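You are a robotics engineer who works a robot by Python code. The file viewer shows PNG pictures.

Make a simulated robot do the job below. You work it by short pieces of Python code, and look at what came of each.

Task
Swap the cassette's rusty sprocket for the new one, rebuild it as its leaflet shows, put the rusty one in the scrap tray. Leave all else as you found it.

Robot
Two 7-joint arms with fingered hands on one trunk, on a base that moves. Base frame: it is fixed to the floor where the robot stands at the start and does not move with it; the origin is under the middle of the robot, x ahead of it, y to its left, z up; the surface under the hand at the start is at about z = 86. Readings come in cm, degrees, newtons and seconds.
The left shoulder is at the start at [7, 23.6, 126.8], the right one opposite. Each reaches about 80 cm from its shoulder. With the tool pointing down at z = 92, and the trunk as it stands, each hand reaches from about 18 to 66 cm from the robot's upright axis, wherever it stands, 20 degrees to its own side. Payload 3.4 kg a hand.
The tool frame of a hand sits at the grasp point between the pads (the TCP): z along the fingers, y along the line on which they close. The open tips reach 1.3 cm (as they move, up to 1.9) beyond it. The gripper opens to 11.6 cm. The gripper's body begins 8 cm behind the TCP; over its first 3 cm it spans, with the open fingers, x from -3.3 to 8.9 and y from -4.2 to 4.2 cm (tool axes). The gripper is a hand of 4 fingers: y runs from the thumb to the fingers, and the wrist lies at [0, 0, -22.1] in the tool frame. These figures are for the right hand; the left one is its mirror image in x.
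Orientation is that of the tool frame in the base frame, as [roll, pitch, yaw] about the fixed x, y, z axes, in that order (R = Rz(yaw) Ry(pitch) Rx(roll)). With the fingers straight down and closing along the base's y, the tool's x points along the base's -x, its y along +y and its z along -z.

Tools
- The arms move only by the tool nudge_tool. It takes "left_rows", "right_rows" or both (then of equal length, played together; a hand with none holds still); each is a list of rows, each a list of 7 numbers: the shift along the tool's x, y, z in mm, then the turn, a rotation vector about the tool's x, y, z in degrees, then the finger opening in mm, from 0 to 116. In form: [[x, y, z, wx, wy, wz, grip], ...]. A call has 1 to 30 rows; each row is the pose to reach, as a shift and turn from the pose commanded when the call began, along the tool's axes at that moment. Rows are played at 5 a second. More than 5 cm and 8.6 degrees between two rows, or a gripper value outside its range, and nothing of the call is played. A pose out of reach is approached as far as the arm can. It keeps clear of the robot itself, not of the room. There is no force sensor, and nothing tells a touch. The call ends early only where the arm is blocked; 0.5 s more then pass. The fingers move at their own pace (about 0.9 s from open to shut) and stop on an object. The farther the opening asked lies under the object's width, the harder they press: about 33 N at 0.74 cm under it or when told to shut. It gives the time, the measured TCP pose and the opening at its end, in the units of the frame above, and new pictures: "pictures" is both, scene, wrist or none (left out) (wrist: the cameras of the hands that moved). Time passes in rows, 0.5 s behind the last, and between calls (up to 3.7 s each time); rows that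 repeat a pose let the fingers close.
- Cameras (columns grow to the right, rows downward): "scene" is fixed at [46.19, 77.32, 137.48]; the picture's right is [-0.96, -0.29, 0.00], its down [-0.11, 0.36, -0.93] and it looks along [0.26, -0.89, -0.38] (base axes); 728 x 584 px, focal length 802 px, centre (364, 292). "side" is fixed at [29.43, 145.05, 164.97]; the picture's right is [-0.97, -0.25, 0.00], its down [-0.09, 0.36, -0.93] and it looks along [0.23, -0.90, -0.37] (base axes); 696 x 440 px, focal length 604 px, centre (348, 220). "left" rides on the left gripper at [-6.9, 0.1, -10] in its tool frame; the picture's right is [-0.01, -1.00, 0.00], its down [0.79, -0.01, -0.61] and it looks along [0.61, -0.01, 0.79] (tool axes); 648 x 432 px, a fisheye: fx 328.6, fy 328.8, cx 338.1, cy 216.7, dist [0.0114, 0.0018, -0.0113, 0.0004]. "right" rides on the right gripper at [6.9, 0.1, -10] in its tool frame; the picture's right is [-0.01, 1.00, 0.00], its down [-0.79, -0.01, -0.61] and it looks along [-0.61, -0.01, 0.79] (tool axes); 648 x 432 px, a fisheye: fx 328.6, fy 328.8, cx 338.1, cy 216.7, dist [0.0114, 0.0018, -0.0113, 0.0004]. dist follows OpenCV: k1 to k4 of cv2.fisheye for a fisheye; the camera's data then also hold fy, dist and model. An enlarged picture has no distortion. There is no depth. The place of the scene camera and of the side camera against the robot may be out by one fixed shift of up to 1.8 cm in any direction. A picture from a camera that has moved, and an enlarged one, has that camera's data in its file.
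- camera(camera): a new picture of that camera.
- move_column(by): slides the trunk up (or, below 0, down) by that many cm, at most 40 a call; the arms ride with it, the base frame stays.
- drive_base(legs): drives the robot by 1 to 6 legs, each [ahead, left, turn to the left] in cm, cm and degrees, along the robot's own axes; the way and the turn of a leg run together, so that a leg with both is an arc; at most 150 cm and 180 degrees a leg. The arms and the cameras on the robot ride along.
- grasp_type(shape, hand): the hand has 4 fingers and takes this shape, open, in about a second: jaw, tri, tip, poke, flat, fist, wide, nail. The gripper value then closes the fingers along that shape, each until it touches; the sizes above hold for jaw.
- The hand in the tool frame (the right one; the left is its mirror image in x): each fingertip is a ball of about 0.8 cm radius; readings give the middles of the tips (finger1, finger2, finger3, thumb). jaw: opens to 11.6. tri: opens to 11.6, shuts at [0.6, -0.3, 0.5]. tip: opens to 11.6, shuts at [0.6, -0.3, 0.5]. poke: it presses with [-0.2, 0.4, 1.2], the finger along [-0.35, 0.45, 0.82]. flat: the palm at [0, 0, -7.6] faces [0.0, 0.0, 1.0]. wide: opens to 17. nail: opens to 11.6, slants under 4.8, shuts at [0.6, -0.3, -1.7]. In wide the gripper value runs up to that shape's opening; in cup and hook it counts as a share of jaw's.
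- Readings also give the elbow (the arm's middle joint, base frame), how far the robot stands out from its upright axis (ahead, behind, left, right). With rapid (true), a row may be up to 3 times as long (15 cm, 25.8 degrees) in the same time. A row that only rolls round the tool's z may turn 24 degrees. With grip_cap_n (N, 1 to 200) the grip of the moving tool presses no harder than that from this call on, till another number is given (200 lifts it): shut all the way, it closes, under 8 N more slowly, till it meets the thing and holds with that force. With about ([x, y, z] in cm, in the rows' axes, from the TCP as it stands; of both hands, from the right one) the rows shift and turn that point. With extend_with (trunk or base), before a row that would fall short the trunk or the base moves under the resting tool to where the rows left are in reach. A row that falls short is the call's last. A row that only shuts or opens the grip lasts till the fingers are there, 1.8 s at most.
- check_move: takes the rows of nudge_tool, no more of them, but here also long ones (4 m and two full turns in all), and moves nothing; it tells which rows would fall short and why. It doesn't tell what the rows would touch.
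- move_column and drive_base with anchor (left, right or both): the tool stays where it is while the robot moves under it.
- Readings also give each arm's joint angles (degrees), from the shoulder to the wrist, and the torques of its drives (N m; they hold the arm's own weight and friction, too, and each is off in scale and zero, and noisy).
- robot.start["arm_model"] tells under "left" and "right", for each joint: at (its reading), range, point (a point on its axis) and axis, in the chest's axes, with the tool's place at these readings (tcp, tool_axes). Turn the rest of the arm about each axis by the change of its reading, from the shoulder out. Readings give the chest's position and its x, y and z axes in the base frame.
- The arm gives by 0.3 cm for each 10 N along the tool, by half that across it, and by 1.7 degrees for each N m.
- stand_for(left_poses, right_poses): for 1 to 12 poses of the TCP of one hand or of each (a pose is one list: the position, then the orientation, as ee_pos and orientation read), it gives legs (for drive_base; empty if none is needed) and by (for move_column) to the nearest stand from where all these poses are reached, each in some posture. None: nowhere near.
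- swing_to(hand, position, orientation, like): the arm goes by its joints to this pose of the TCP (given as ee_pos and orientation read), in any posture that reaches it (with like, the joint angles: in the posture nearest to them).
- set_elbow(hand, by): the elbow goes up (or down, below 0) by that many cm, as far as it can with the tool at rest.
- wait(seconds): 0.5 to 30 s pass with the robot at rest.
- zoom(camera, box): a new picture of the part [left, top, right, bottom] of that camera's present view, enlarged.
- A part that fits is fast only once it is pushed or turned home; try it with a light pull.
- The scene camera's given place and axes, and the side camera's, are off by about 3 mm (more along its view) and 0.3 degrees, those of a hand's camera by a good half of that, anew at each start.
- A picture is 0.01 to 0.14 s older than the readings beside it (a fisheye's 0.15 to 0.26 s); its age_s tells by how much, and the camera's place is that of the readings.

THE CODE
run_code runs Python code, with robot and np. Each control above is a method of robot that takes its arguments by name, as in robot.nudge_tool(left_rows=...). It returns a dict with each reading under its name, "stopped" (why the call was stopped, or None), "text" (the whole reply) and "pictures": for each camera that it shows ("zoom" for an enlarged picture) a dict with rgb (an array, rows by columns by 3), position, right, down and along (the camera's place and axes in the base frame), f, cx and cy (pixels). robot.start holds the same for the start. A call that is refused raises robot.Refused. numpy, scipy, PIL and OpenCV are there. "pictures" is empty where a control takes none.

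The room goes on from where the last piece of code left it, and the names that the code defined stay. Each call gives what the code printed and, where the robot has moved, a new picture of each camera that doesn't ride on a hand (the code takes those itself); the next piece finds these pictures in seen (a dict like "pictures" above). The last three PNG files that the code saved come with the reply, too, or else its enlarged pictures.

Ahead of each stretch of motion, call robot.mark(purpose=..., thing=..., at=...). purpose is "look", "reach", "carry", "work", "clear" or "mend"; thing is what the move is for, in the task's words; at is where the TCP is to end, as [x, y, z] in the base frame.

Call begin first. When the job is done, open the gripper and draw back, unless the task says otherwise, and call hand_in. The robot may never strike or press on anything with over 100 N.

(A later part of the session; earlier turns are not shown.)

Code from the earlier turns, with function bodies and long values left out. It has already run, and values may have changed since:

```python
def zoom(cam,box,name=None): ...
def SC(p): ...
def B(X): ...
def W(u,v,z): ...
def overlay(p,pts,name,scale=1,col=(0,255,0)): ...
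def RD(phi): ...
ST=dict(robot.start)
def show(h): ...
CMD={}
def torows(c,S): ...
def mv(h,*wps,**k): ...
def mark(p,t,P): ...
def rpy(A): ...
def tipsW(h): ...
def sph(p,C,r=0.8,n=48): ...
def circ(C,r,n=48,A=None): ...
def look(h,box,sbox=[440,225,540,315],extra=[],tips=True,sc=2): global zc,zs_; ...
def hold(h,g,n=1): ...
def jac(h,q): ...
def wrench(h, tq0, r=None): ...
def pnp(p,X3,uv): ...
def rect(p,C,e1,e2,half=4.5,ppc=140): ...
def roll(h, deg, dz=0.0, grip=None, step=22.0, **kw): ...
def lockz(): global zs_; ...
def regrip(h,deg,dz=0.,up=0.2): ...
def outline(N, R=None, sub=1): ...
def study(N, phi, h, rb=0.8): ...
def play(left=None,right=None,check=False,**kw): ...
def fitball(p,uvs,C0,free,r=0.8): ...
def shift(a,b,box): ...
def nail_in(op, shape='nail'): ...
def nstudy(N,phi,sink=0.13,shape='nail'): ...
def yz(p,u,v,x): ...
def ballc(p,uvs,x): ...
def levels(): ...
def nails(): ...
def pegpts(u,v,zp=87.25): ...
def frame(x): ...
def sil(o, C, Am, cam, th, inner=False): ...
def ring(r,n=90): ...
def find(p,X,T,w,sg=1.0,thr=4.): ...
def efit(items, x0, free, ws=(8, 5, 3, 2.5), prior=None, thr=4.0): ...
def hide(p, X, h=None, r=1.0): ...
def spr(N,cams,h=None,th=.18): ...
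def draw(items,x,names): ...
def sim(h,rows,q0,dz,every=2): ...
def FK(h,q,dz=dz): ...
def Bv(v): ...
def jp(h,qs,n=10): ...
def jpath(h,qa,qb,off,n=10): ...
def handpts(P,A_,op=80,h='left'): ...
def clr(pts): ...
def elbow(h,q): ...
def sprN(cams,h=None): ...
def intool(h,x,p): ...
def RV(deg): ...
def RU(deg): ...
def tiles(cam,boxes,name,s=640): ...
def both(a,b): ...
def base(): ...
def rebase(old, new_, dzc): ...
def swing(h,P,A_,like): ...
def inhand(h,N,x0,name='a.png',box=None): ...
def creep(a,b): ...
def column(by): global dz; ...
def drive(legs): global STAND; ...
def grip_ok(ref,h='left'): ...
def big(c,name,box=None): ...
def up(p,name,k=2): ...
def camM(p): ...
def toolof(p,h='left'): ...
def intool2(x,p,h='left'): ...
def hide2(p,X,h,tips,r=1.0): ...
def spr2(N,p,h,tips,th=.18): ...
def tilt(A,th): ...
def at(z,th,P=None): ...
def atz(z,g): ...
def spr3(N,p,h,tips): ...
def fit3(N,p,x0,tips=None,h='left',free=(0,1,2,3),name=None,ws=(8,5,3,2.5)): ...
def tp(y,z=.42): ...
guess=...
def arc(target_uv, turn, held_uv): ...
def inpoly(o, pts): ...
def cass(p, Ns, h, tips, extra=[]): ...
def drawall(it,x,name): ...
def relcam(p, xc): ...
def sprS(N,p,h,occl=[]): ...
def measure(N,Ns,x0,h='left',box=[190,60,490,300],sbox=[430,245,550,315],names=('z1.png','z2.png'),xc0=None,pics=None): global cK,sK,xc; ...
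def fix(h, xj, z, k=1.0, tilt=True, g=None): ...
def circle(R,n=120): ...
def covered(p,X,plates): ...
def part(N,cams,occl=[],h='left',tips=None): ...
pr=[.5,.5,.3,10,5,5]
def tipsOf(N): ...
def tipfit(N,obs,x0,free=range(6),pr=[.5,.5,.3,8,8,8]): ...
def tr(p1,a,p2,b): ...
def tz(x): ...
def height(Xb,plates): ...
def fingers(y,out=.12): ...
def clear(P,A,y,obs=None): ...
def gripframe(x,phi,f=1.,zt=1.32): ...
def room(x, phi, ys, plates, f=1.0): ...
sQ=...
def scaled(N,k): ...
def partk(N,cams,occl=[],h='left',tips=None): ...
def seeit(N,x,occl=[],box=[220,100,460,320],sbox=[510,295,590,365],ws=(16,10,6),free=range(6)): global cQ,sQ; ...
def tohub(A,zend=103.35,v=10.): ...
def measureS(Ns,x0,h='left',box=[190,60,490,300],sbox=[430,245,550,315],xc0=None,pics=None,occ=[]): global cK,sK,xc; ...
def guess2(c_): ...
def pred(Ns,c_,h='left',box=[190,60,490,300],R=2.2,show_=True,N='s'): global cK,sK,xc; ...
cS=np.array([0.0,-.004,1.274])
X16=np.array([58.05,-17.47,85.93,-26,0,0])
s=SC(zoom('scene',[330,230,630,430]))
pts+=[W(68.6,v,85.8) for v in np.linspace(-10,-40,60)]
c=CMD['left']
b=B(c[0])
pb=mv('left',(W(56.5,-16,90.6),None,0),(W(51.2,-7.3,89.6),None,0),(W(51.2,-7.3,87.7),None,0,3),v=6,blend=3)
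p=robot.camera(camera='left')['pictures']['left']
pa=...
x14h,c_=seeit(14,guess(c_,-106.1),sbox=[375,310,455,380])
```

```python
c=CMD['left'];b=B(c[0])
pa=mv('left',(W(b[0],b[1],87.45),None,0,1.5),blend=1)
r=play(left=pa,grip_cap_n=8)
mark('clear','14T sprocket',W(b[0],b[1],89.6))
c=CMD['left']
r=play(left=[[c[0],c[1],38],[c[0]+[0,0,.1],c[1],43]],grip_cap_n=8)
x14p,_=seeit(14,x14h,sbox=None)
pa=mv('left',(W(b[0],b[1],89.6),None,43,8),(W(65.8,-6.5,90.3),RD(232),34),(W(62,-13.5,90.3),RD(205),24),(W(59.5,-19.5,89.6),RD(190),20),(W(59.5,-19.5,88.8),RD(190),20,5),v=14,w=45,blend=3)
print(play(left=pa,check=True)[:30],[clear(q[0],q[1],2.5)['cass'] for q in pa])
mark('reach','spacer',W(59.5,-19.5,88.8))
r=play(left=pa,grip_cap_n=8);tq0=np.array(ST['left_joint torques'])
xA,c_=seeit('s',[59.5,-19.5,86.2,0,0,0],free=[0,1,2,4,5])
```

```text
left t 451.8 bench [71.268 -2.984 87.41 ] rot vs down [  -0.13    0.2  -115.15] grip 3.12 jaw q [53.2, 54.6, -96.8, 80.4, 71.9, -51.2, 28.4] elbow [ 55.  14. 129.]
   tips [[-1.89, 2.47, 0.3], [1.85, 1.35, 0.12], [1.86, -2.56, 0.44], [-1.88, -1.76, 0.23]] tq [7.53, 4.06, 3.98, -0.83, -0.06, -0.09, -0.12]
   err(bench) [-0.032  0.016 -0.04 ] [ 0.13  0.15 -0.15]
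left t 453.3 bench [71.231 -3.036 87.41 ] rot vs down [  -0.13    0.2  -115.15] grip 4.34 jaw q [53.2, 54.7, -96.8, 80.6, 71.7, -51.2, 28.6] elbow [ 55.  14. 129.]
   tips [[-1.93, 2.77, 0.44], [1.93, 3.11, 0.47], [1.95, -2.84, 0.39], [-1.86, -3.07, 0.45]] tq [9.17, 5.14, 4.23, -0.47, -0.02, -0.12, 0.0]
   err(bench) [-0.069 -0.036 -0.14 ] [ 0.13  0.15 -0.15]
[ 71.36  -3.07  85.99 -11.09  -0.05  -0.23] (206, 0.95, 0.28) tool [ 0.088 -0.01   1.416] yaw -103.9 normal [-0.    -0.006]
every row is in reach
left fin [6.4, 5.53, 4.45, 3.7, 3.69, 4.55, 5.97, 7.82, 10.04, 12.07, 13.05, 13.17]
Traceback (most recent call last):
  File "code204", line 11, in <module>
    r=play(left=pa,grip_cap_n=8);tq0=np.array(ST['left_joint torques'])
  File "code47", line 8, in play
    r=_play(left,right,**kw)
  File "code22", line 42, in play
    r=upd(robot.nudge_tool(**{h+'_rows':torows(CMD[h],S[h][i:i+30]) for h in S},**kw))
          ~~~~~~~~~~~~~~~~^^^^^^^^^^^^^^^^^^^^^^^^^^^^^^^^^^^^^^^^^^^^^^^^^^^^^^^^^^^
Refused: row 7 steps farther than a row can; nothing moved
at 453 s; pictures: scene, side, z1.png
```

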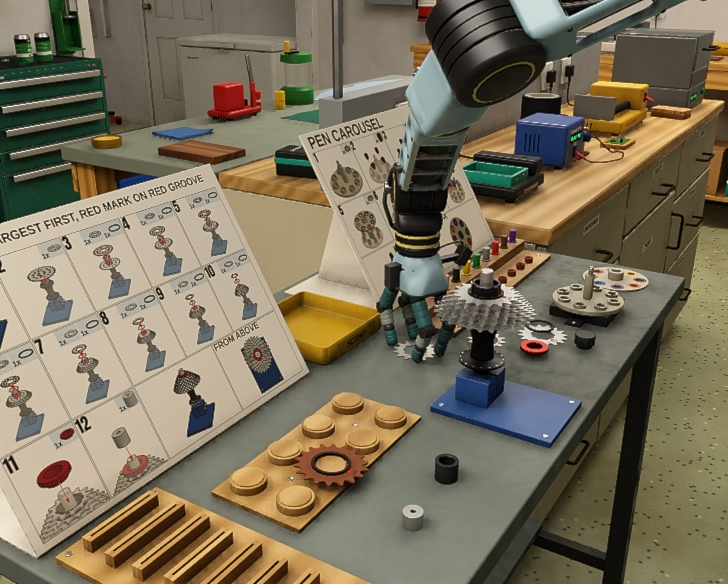

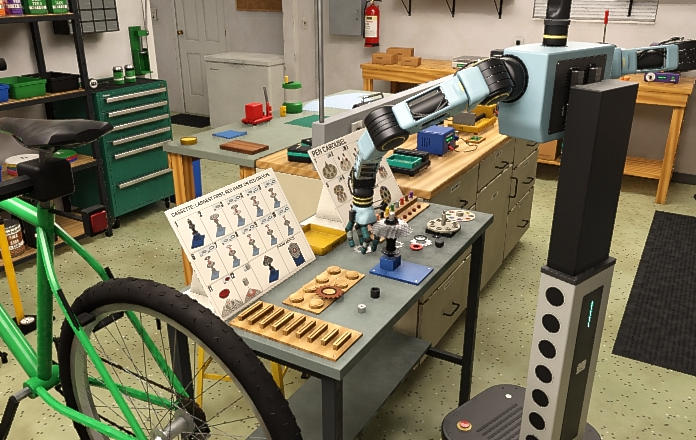

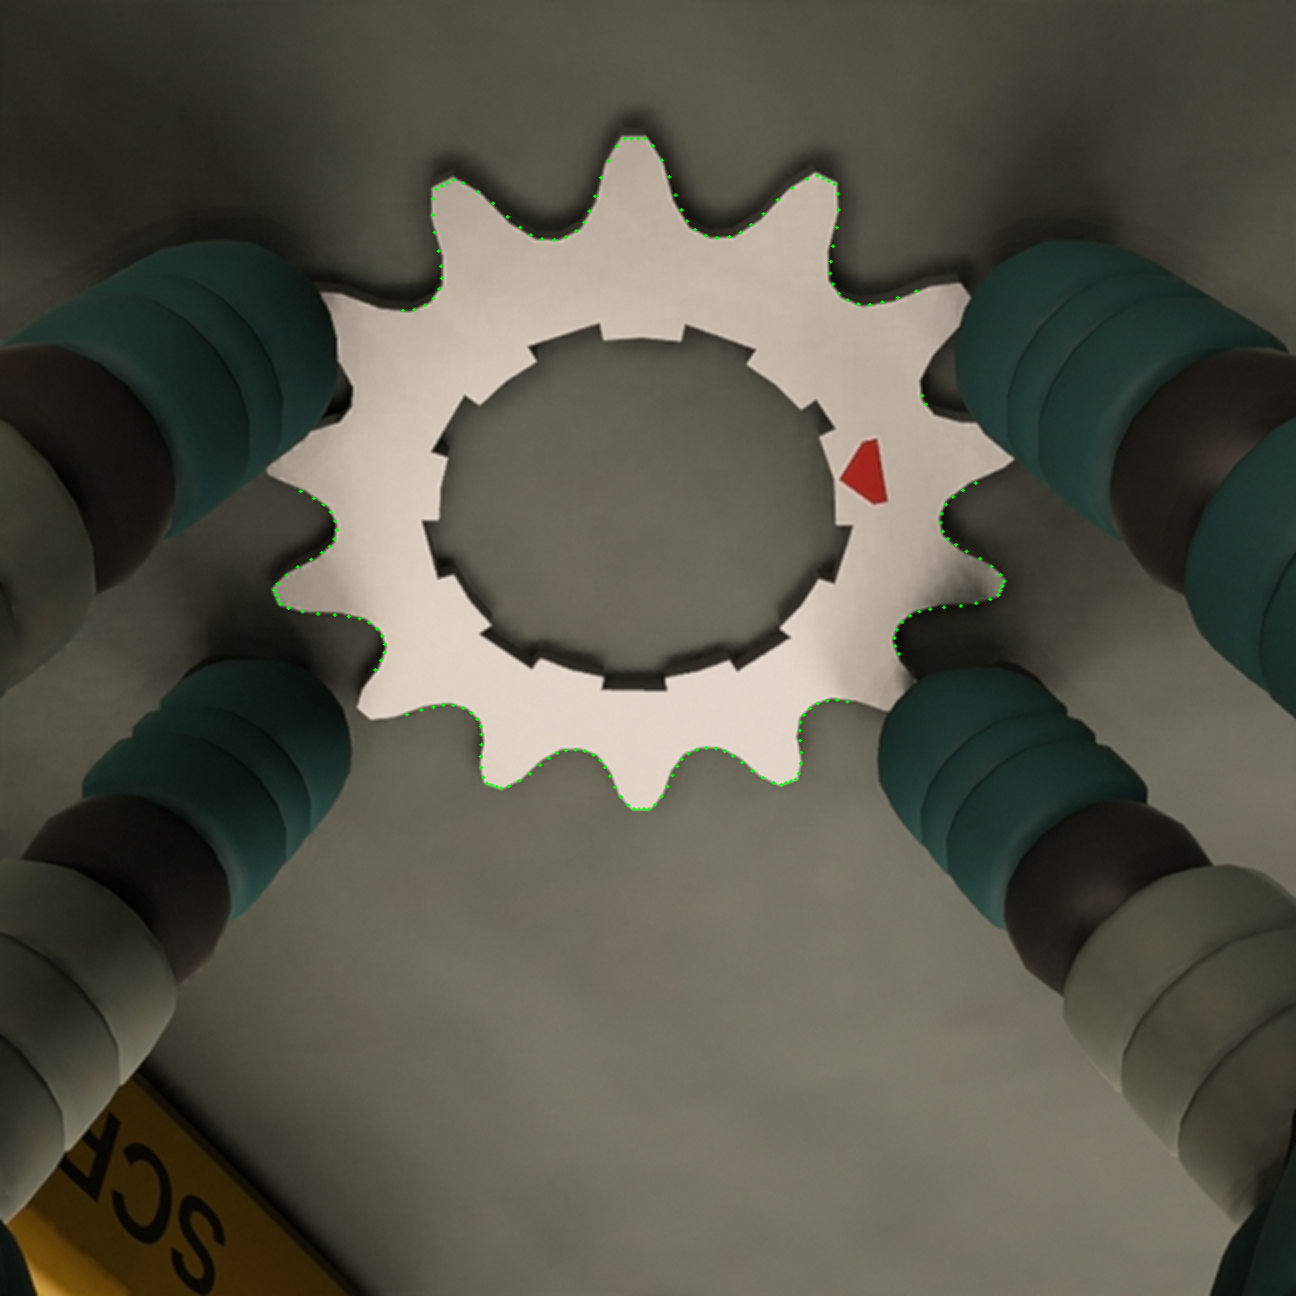

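```python
b=B(CMD['left'][0])
pa=mv('left',(W(b[0],b[1],89.6),None,43,8),(W(65.8,-6.5,90.3),RD(232),34),(W(62,-13.5,90.3),RD(205),24),(W(59.5,-19.5,89.6),RD(190),20),(W(59.5,-19.5,88.8),RD(190),20,5),v=14,w=38,blend=3)
print(play(left=pa,check=True)[:30])
mark('reach','spacer',W(59.5,-19.5,88.8))
r=play(left=pa,grip_cap_n=8);tq0=np.array(ST['left_joint torques'])
xA,c_=seeit('s',[59.5,-19.5,86.2,0,0,0],free=[0,1,2,4,5])
```

```text
every row is in reach
left fin
left t 456.3 bench [ 59.606 -19.526  88.71 ] rot vs down [  -0.01    0.15 -170.15] grip 1.97 jaw q [57.5, 36.9, -106.0, 96.3, 56.1, -60.5, 12.2] elbow [ 58.   6. 127.]
   tips [[-1.91, 1.78, 0.47], [1.88, 1.83, 0.42], [1.91, -1.82, 0.5], [-1.91, -1.89, 0.46]] tq [8.83, 2.04, 4.29, 0.96, -0.12, -0.12, 0.05]
   err(bench) [ 0.106 -0.026 -0.09 ] [ 0.1  -0.01 -0.15]
[ 59.14 -19.9   87.09   0.     9.84   0.01] (80, 0.84, 0.32) tool [-0.484  0.125  1.585] yaw -170.1 normal [-0.03   0.168]
at 456 s; pictures: scene, side, z2.png, z1.png
```

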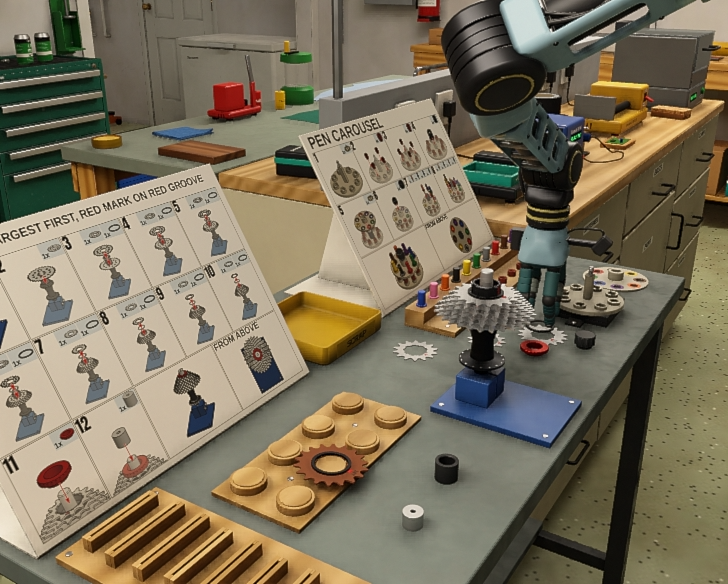

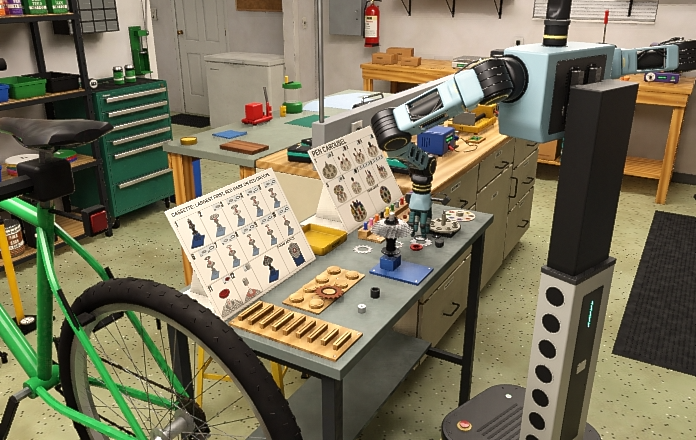

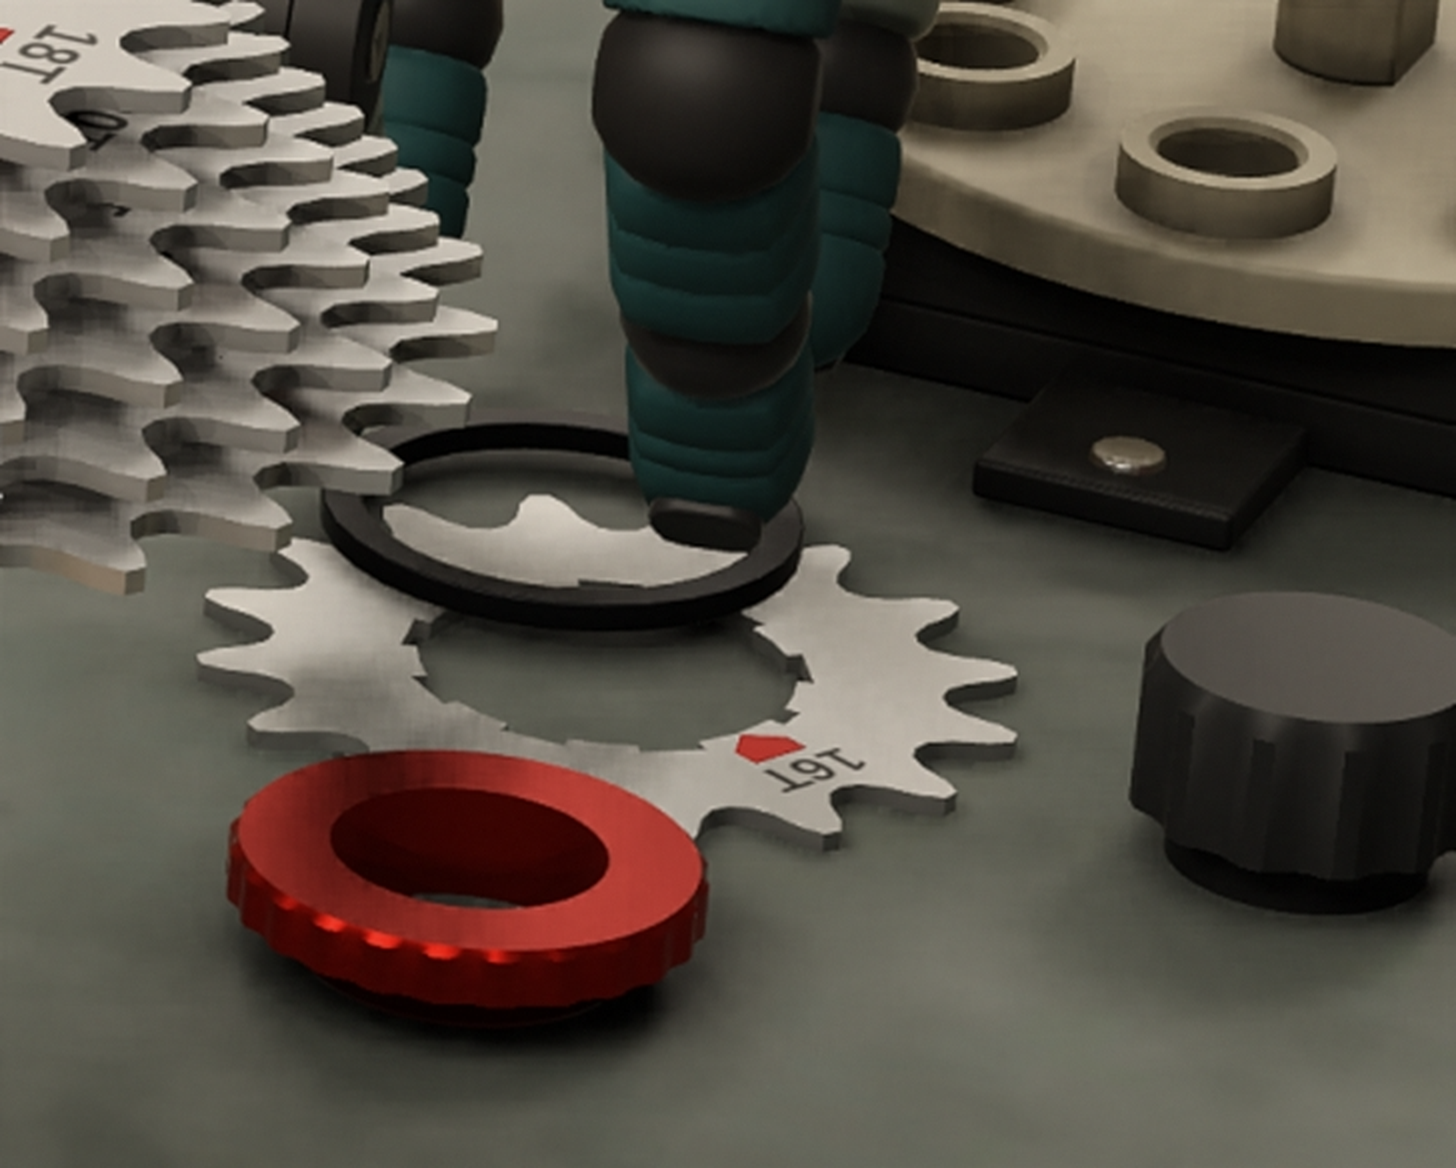

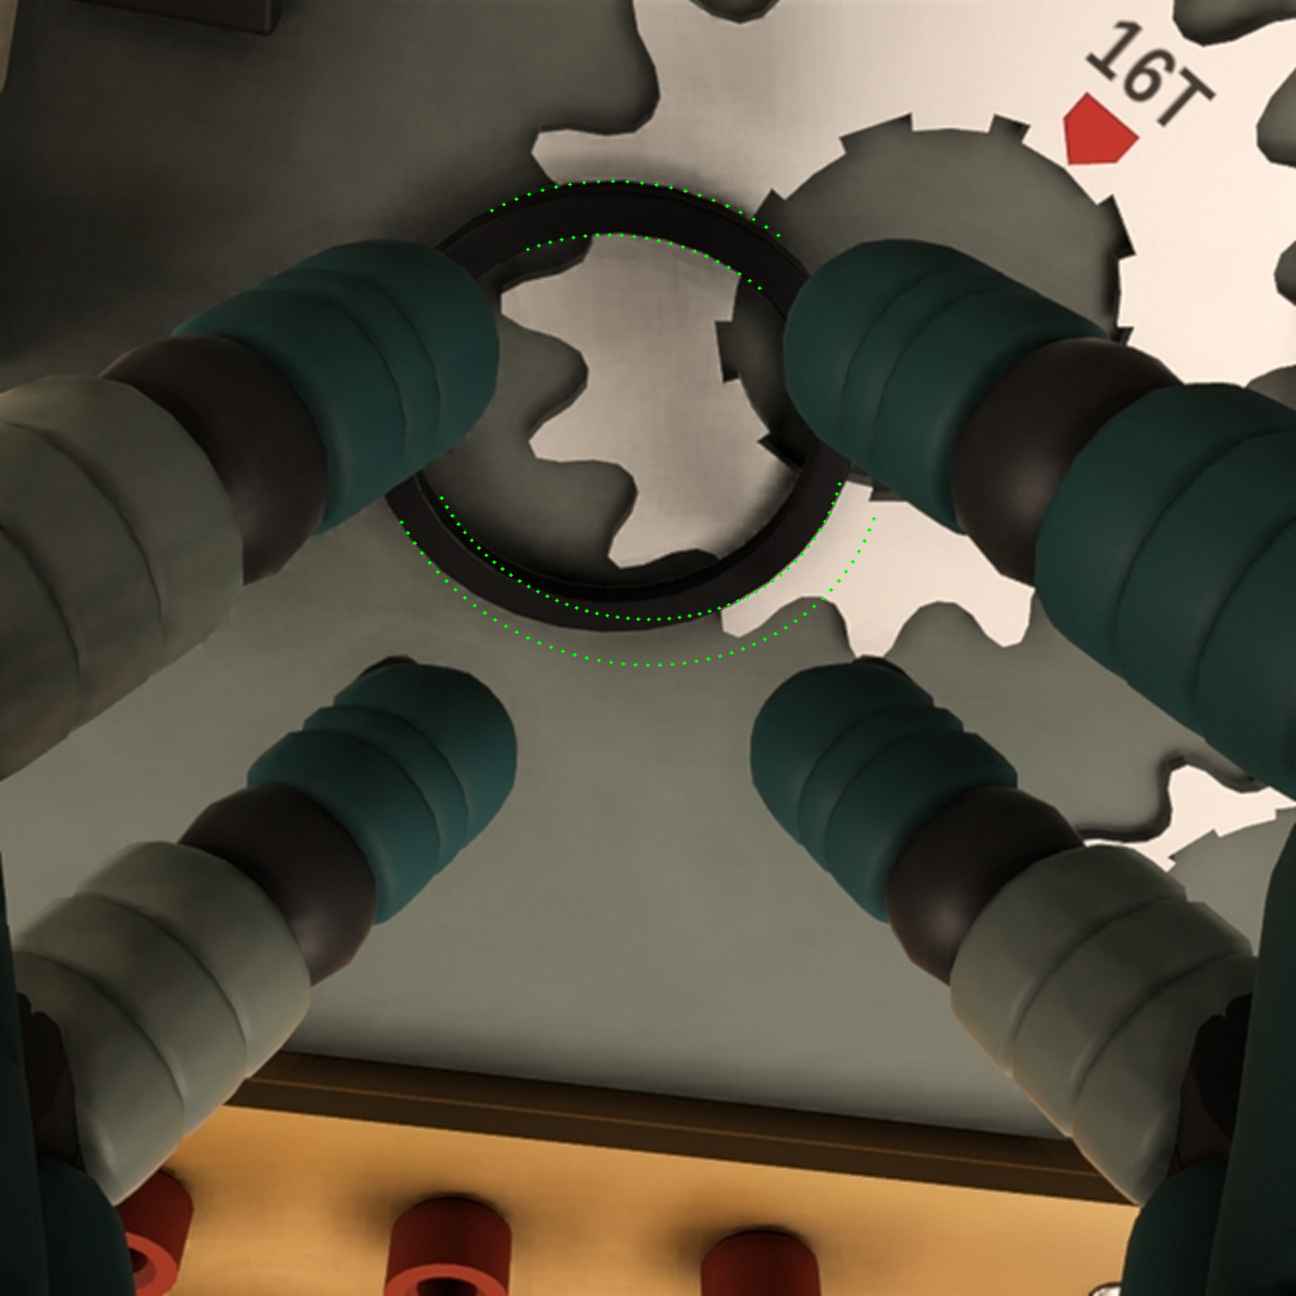

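```python
cQ=zoom('left',[230,60,490,280]);cQ['hand']=True
oc=[(2.25,)+frame([59.5,-19.7,86.2,0,0,0])]
it=part(16,[cQ],oc);x16,q=efit(it,X16,[0,1,2],ws=(16,10,6),prior=pr);x16,q=efit(it,x16,[0,1,2,3],ws=(6,4,3,2.5),prior=pr);print(x16.round(3),q,intool2(x16,cQ)[0].round(3));draw(it,x16,['z2.png'])
best=None
it=part('s',[cQ])
for du in (-.2,0,.2):
  for dv in (-.3,-.15,0):
    x,q=efit(it,[59.5+du,-19.5+dv,x16[2]+.24,0,0,0],[0,1],ws=(8,6,4,3,2.5),prior=pr)
    if best is None or q[0]*q[1]>best[1][0]*best[1][1]: best=(x,q)
xA,q=best;c_=intool2(xA,cQ)[0];print(xA.round(3),q,c_.round(3));draw(it,xA,['z1.png'])
```

```text
[ 58.11  -17.507  85.958 -25.992   0.      0.   ] (182, 0.95, 0.48) [-1.085 -2.415  2.716]
[ 59.478 -19.94   86.198   0.      0.      0.   ] (108, 0.94, 0.27) [-0.158  0.217  2.476]
at 456 s; pictures: z2.png, z1.png
```

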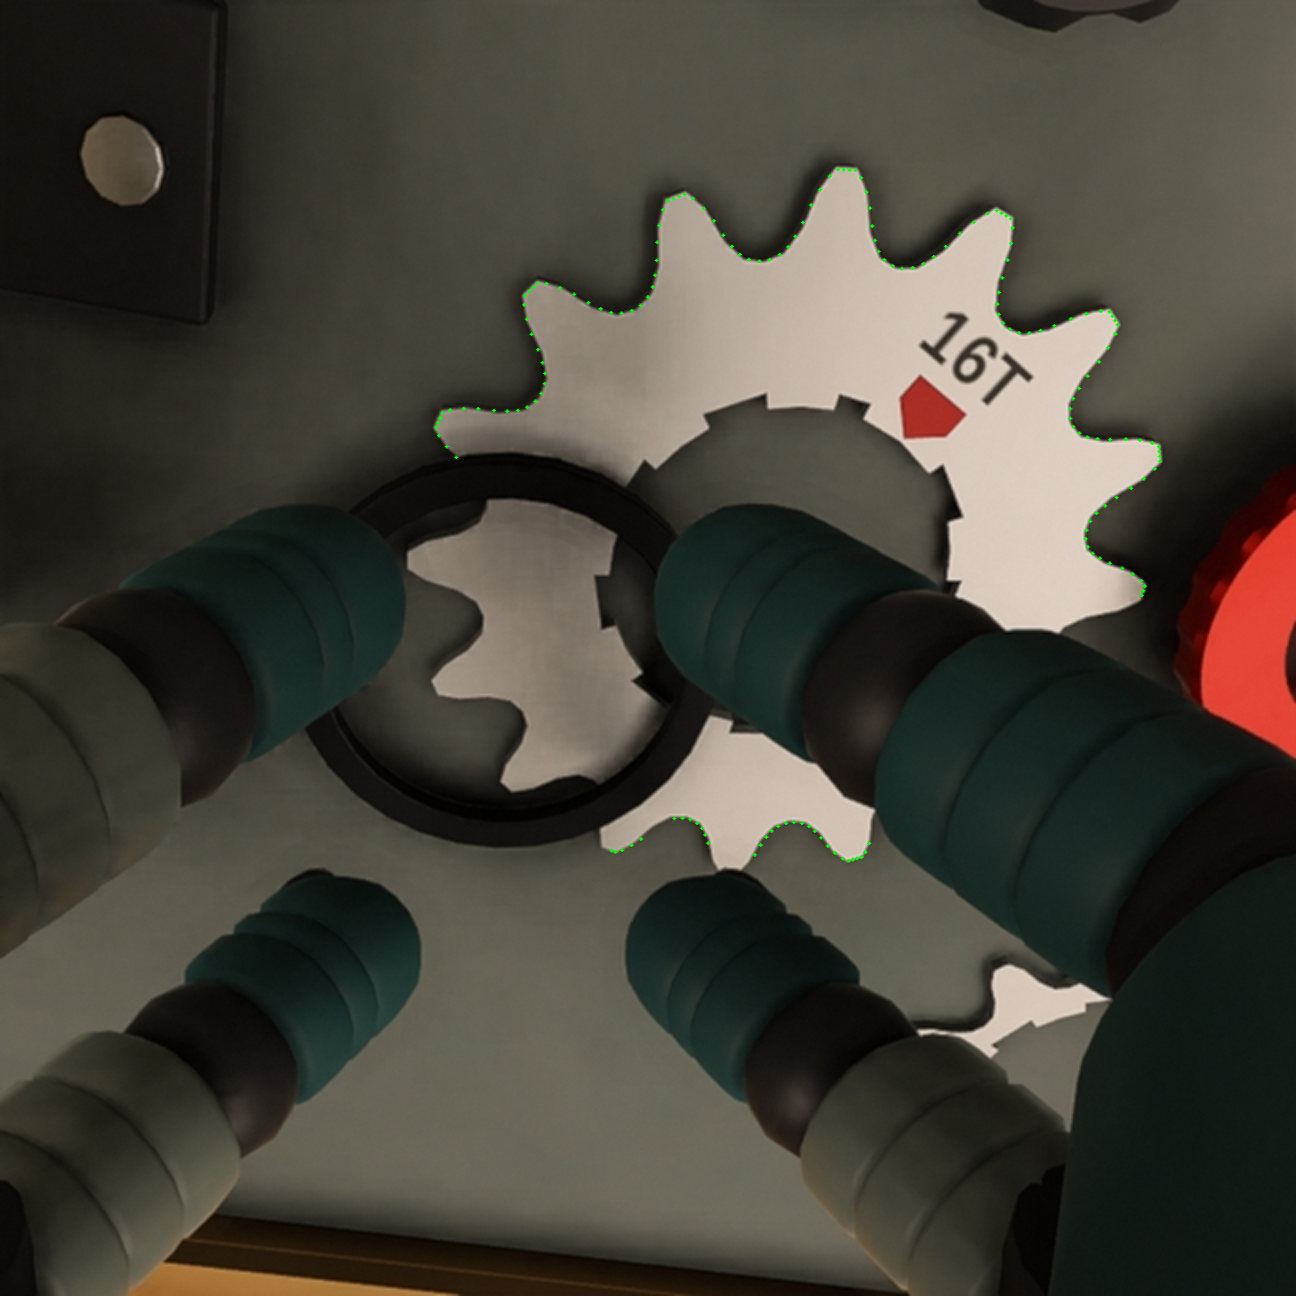

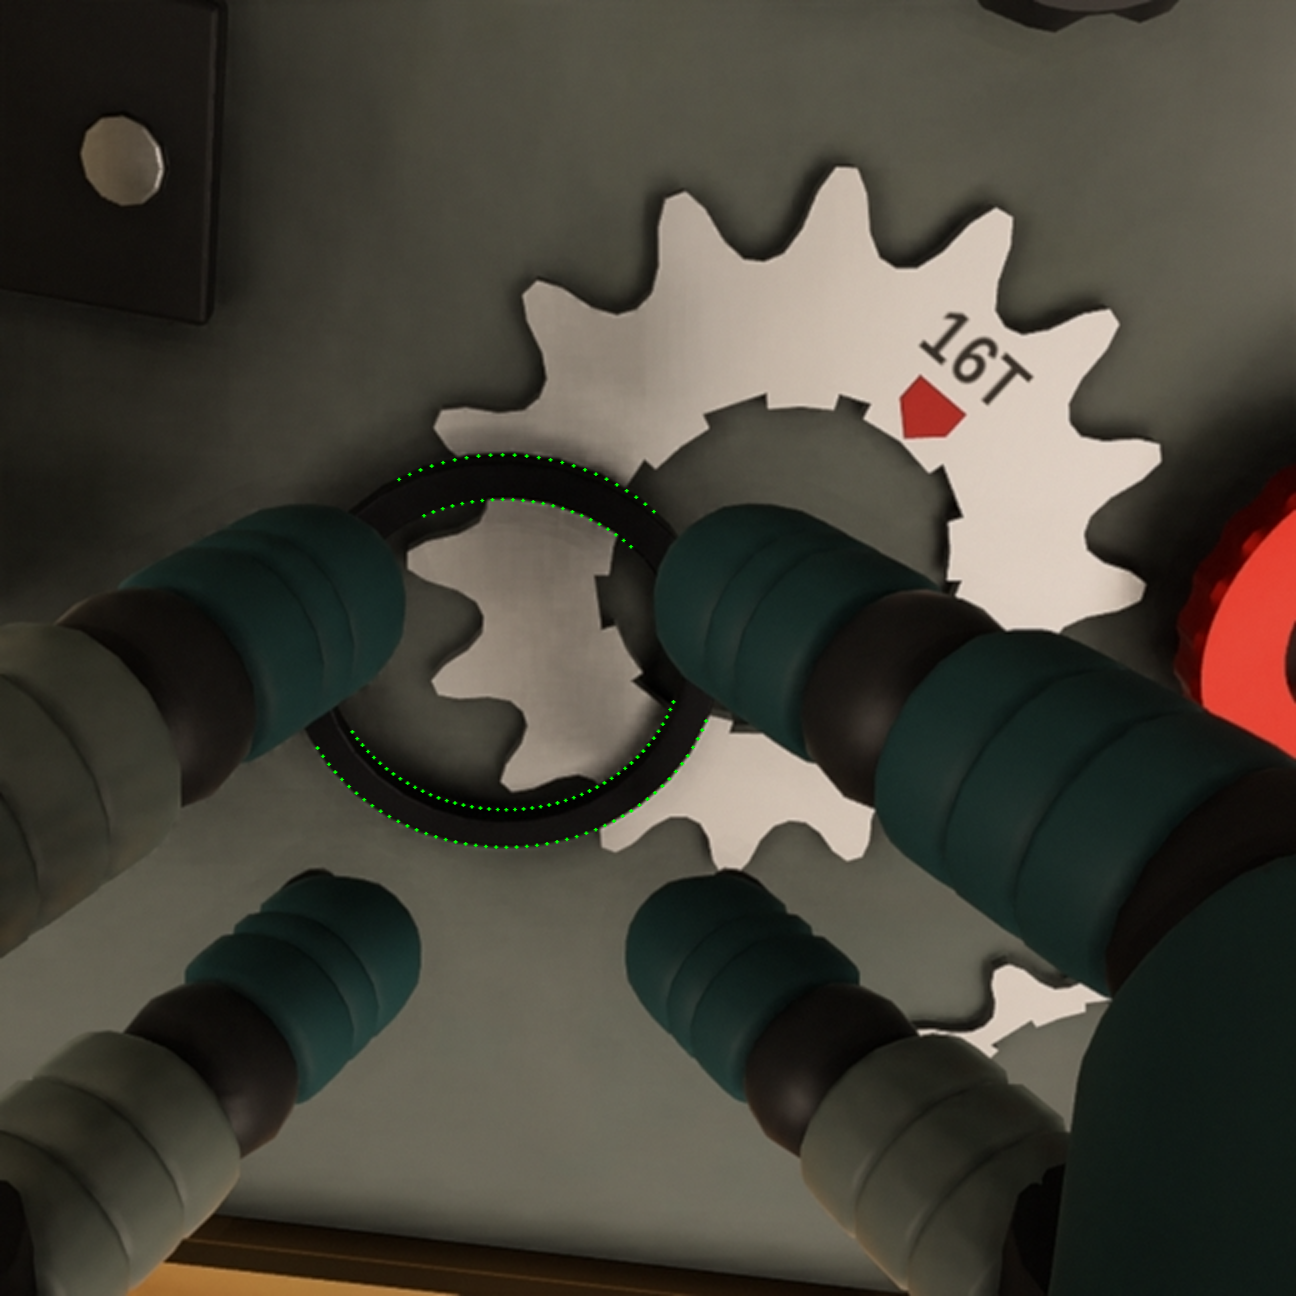

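```python
c=CMD['left'];Pg=c[0]+c[1]@(c_-[.03,-.005,1.22])
mark('reach','spacer',Pg)
pa=mv('left',(Pg+[0,0,.6],None,20,4),(Pg,None,20,2),blend=2)
r=play(left=pa,grip_cap_n=8);print(wrench('left',tq0))
def seeS(x0,box=[220,100,460,320],sbox=None,free=[0,1]):
    global cQ,sQ
    cQ=zoom('left',box);cQ['hand']=True;it=part('s',[cQ]);best=None
    for du in (-.12,0,.12):
        for dv in (-.12,0,.12):
            x,q=efit(it,np.array(x0)+[du,dv,0,0,0,0],[0,1],ws=(8,6,4,3,2.5),prior=pr)
            if best is None or q[0]*q[1]>best[1][0]*best[1][1]: best=(x,q)
    x,q=best;x,q=efit(it,x,free,ws=(4,3,2.5),prior=pr);c_=intool2(x,cQ)[0];print(x.round(3),q,'tool',c_.round(3));draw(it,x,['z1.png'])
    if sbox: sQ=SC(zoom('scene',sbox));up(sQ,'z2.png')
    return x,c_
xA,c_=seeS(xA,sbox=[510,295,590,365],free=[0,1,2])
```

```text
left t 457.4 bench [ 59.33 -19.8   87.67] rot vs down [  -0.03    0.3  -170.15] grip 2.05 jaw q [56.2, 35.5, -106.1, 93.9, 55.5, -59.5, 12.0] elbow [ 58.   6. 126.]
   tips [[-1.91, 1.78, 0.47], [1.88, 1.83, 0.42], [1.91, -1.82, 0.5], [-1.91, -1.89, 0.46]] tq [8.17, 1.08, 4.0, 0.68, -0.15, 0.04, 0.02]
   err(bench) [-0.024 -0.048  0.126] [ 0.2  -0.02 -0.15]
[ 0.58 -1.63 -3.14  0.17  0.04 -0.03]
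[ 59.47  -19.842  86.342   0.      0.      0.   ] (97, 0.98, 0.44) tool [0.014 0.092 1.36 ]
at 457 s; pictures: scene, side, z1.png, z2.png
```

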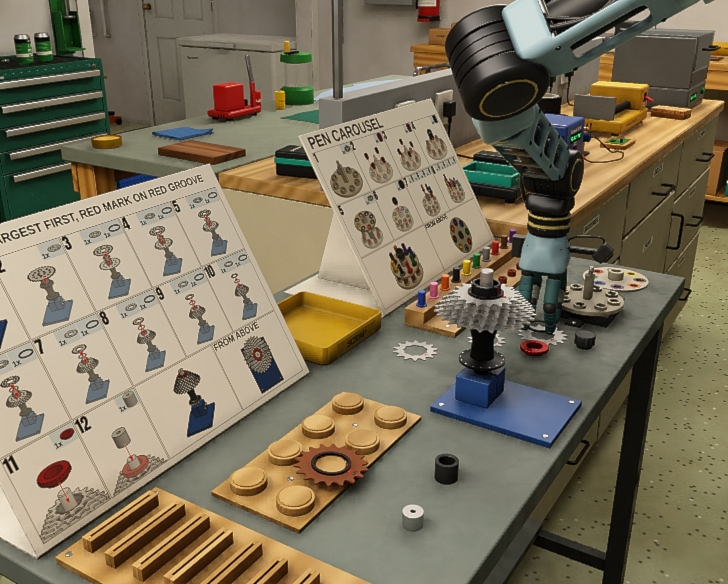

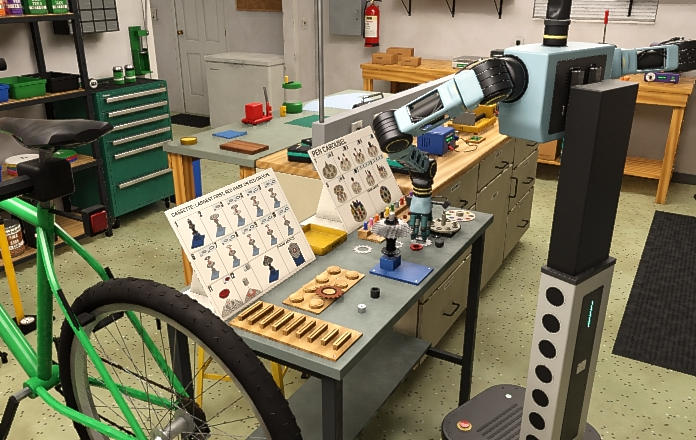

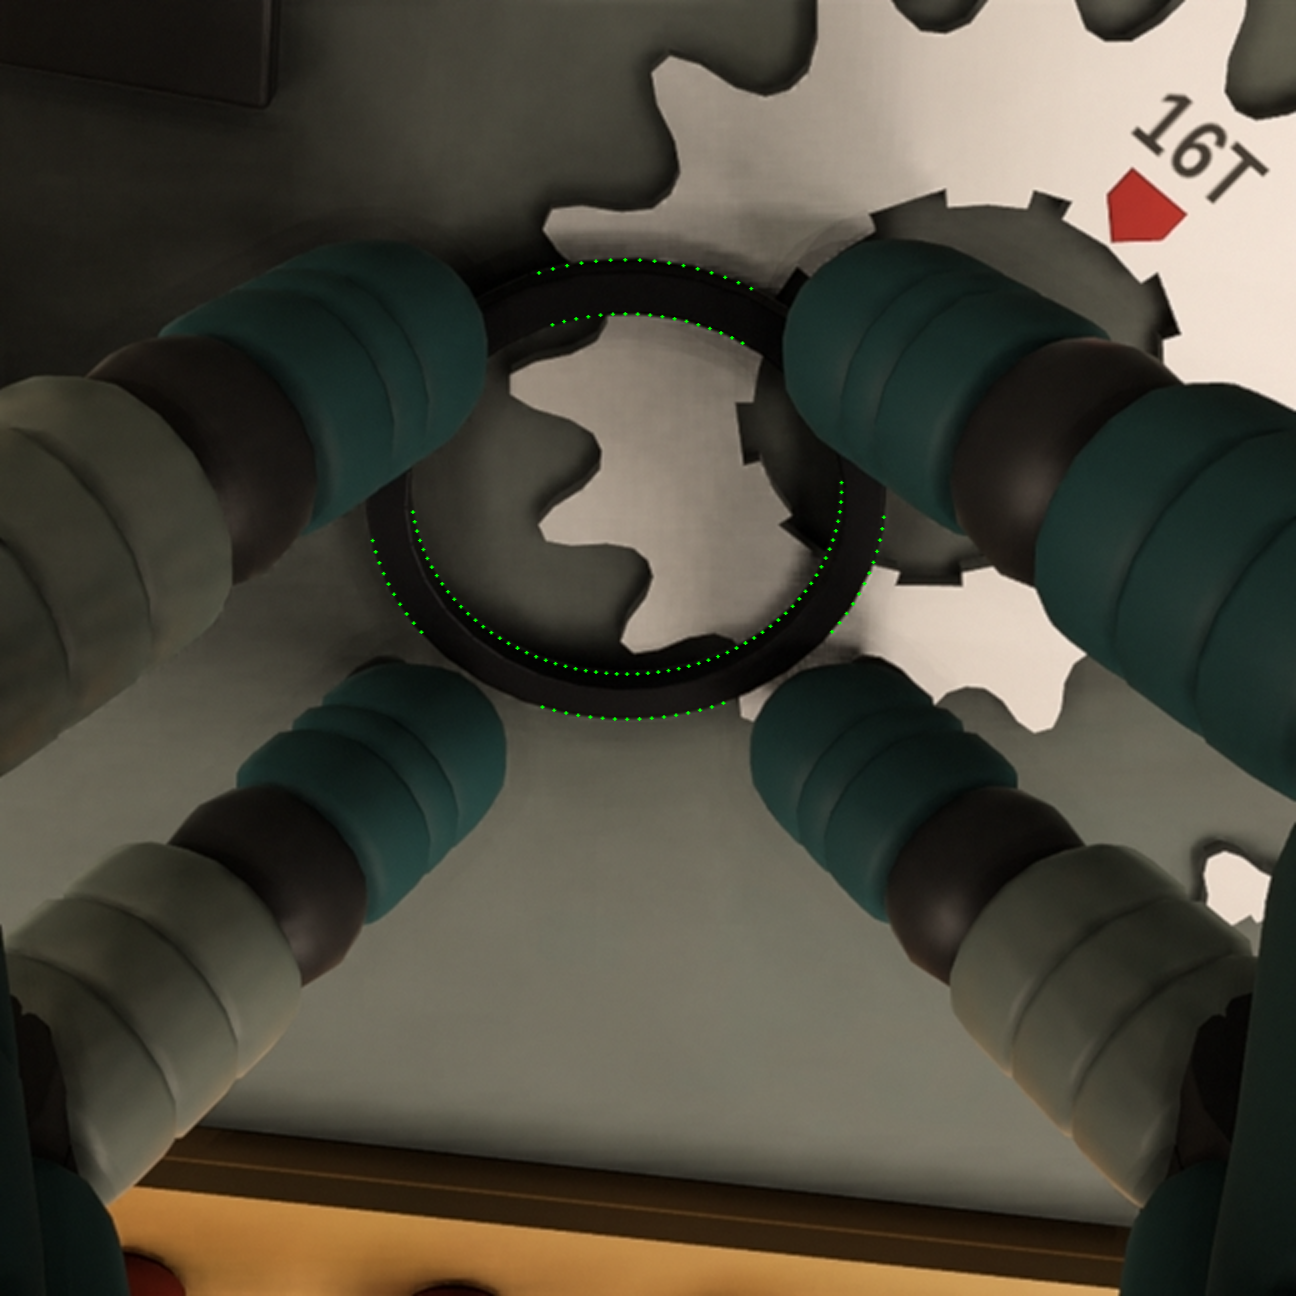

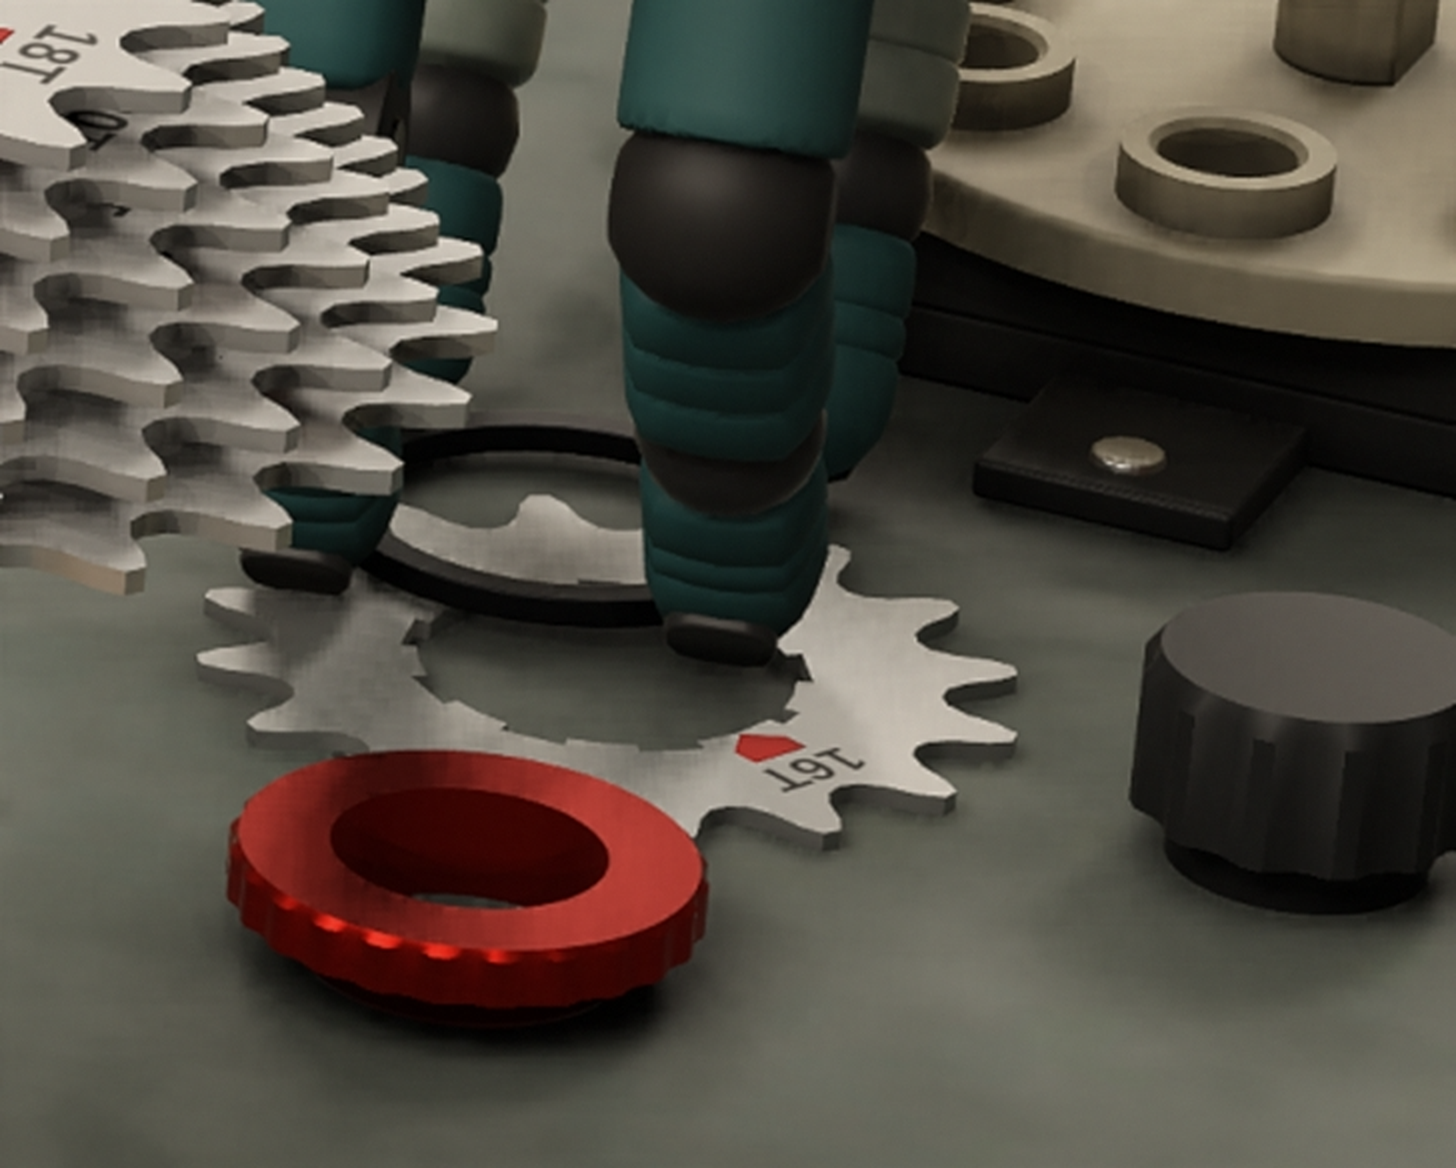

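```python
c=CMD['left'];P=c[0]+c[1]@[0,.05,0]
r=play(left=[[P,c[1],g] for g in (16,12,0,0)],grip_cap_n=8)
mark('carry','spacer',W(64.3,-19.8,87.4))
pa=mv('left',(P+[0,0,.6],None,0,1.5),(P+[0,0,1.3],None,0,3),blend=2)
r=play(left=pa,grip_cap_n=8);tq0=np.array(ST['left_joint torques'])
xA,c_=seeS(guess2(cS)+[0,0,0],sbox=[510,295,590,365],free=[0,1,2])
```

```text
left t 458.5 bench [ 59.345 -19.816  87.62 ] rot vs down [  -0.01    0.15 -170.15] grip 1.79 jaw q [56.2, 35.5, -106.1, 93.8, 55.5, -59.4, 12.0] elbow [ 58.   6. 126.]
   tips [[-1.92, 1.45, 0.41], [1.89, 1.52, 0.37], [1.93, -1.52, 0.37], [-1.89, -1.47, 0.45]] tq [8.8, 1.99, 3.84, 0.49, 0.02, -0.13, -0.03]
   err(bench) [-0.018 -0.015  0.076] [ 0.1  -0.01 -0.15]
left t 459.9 bench [ 59.262 -19.818  88.71 ] rot vs down [  -0.01    0.15 -170.15] grip 1.78 jaw q [57.2, 36.6, -105.6, 96.3, 55.9, -60.9, 12.5] elbow [ 58.   6. 127.]
   tips [[-1.92, 1.45, 0.41], [1.89, 1.52, 0.37], [1.93, -1.52, 0.37], [-1.89, -1.47, 0.45]] tq [9.31, 1.79, 4.27, 0.99, -0.06, -0.22, -0.06]
   err(bench) [-0.1   -0.018 -0.134] [ 0.1  -0.01 -0.15]
[ 59.458 -19.741  87.33    0.      0.      0.   ] (97, 0.98, 0.25) tool [0.072 0.025 1.287]
at 460 s; pictures: scene, side, z1.png, z2.png
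```

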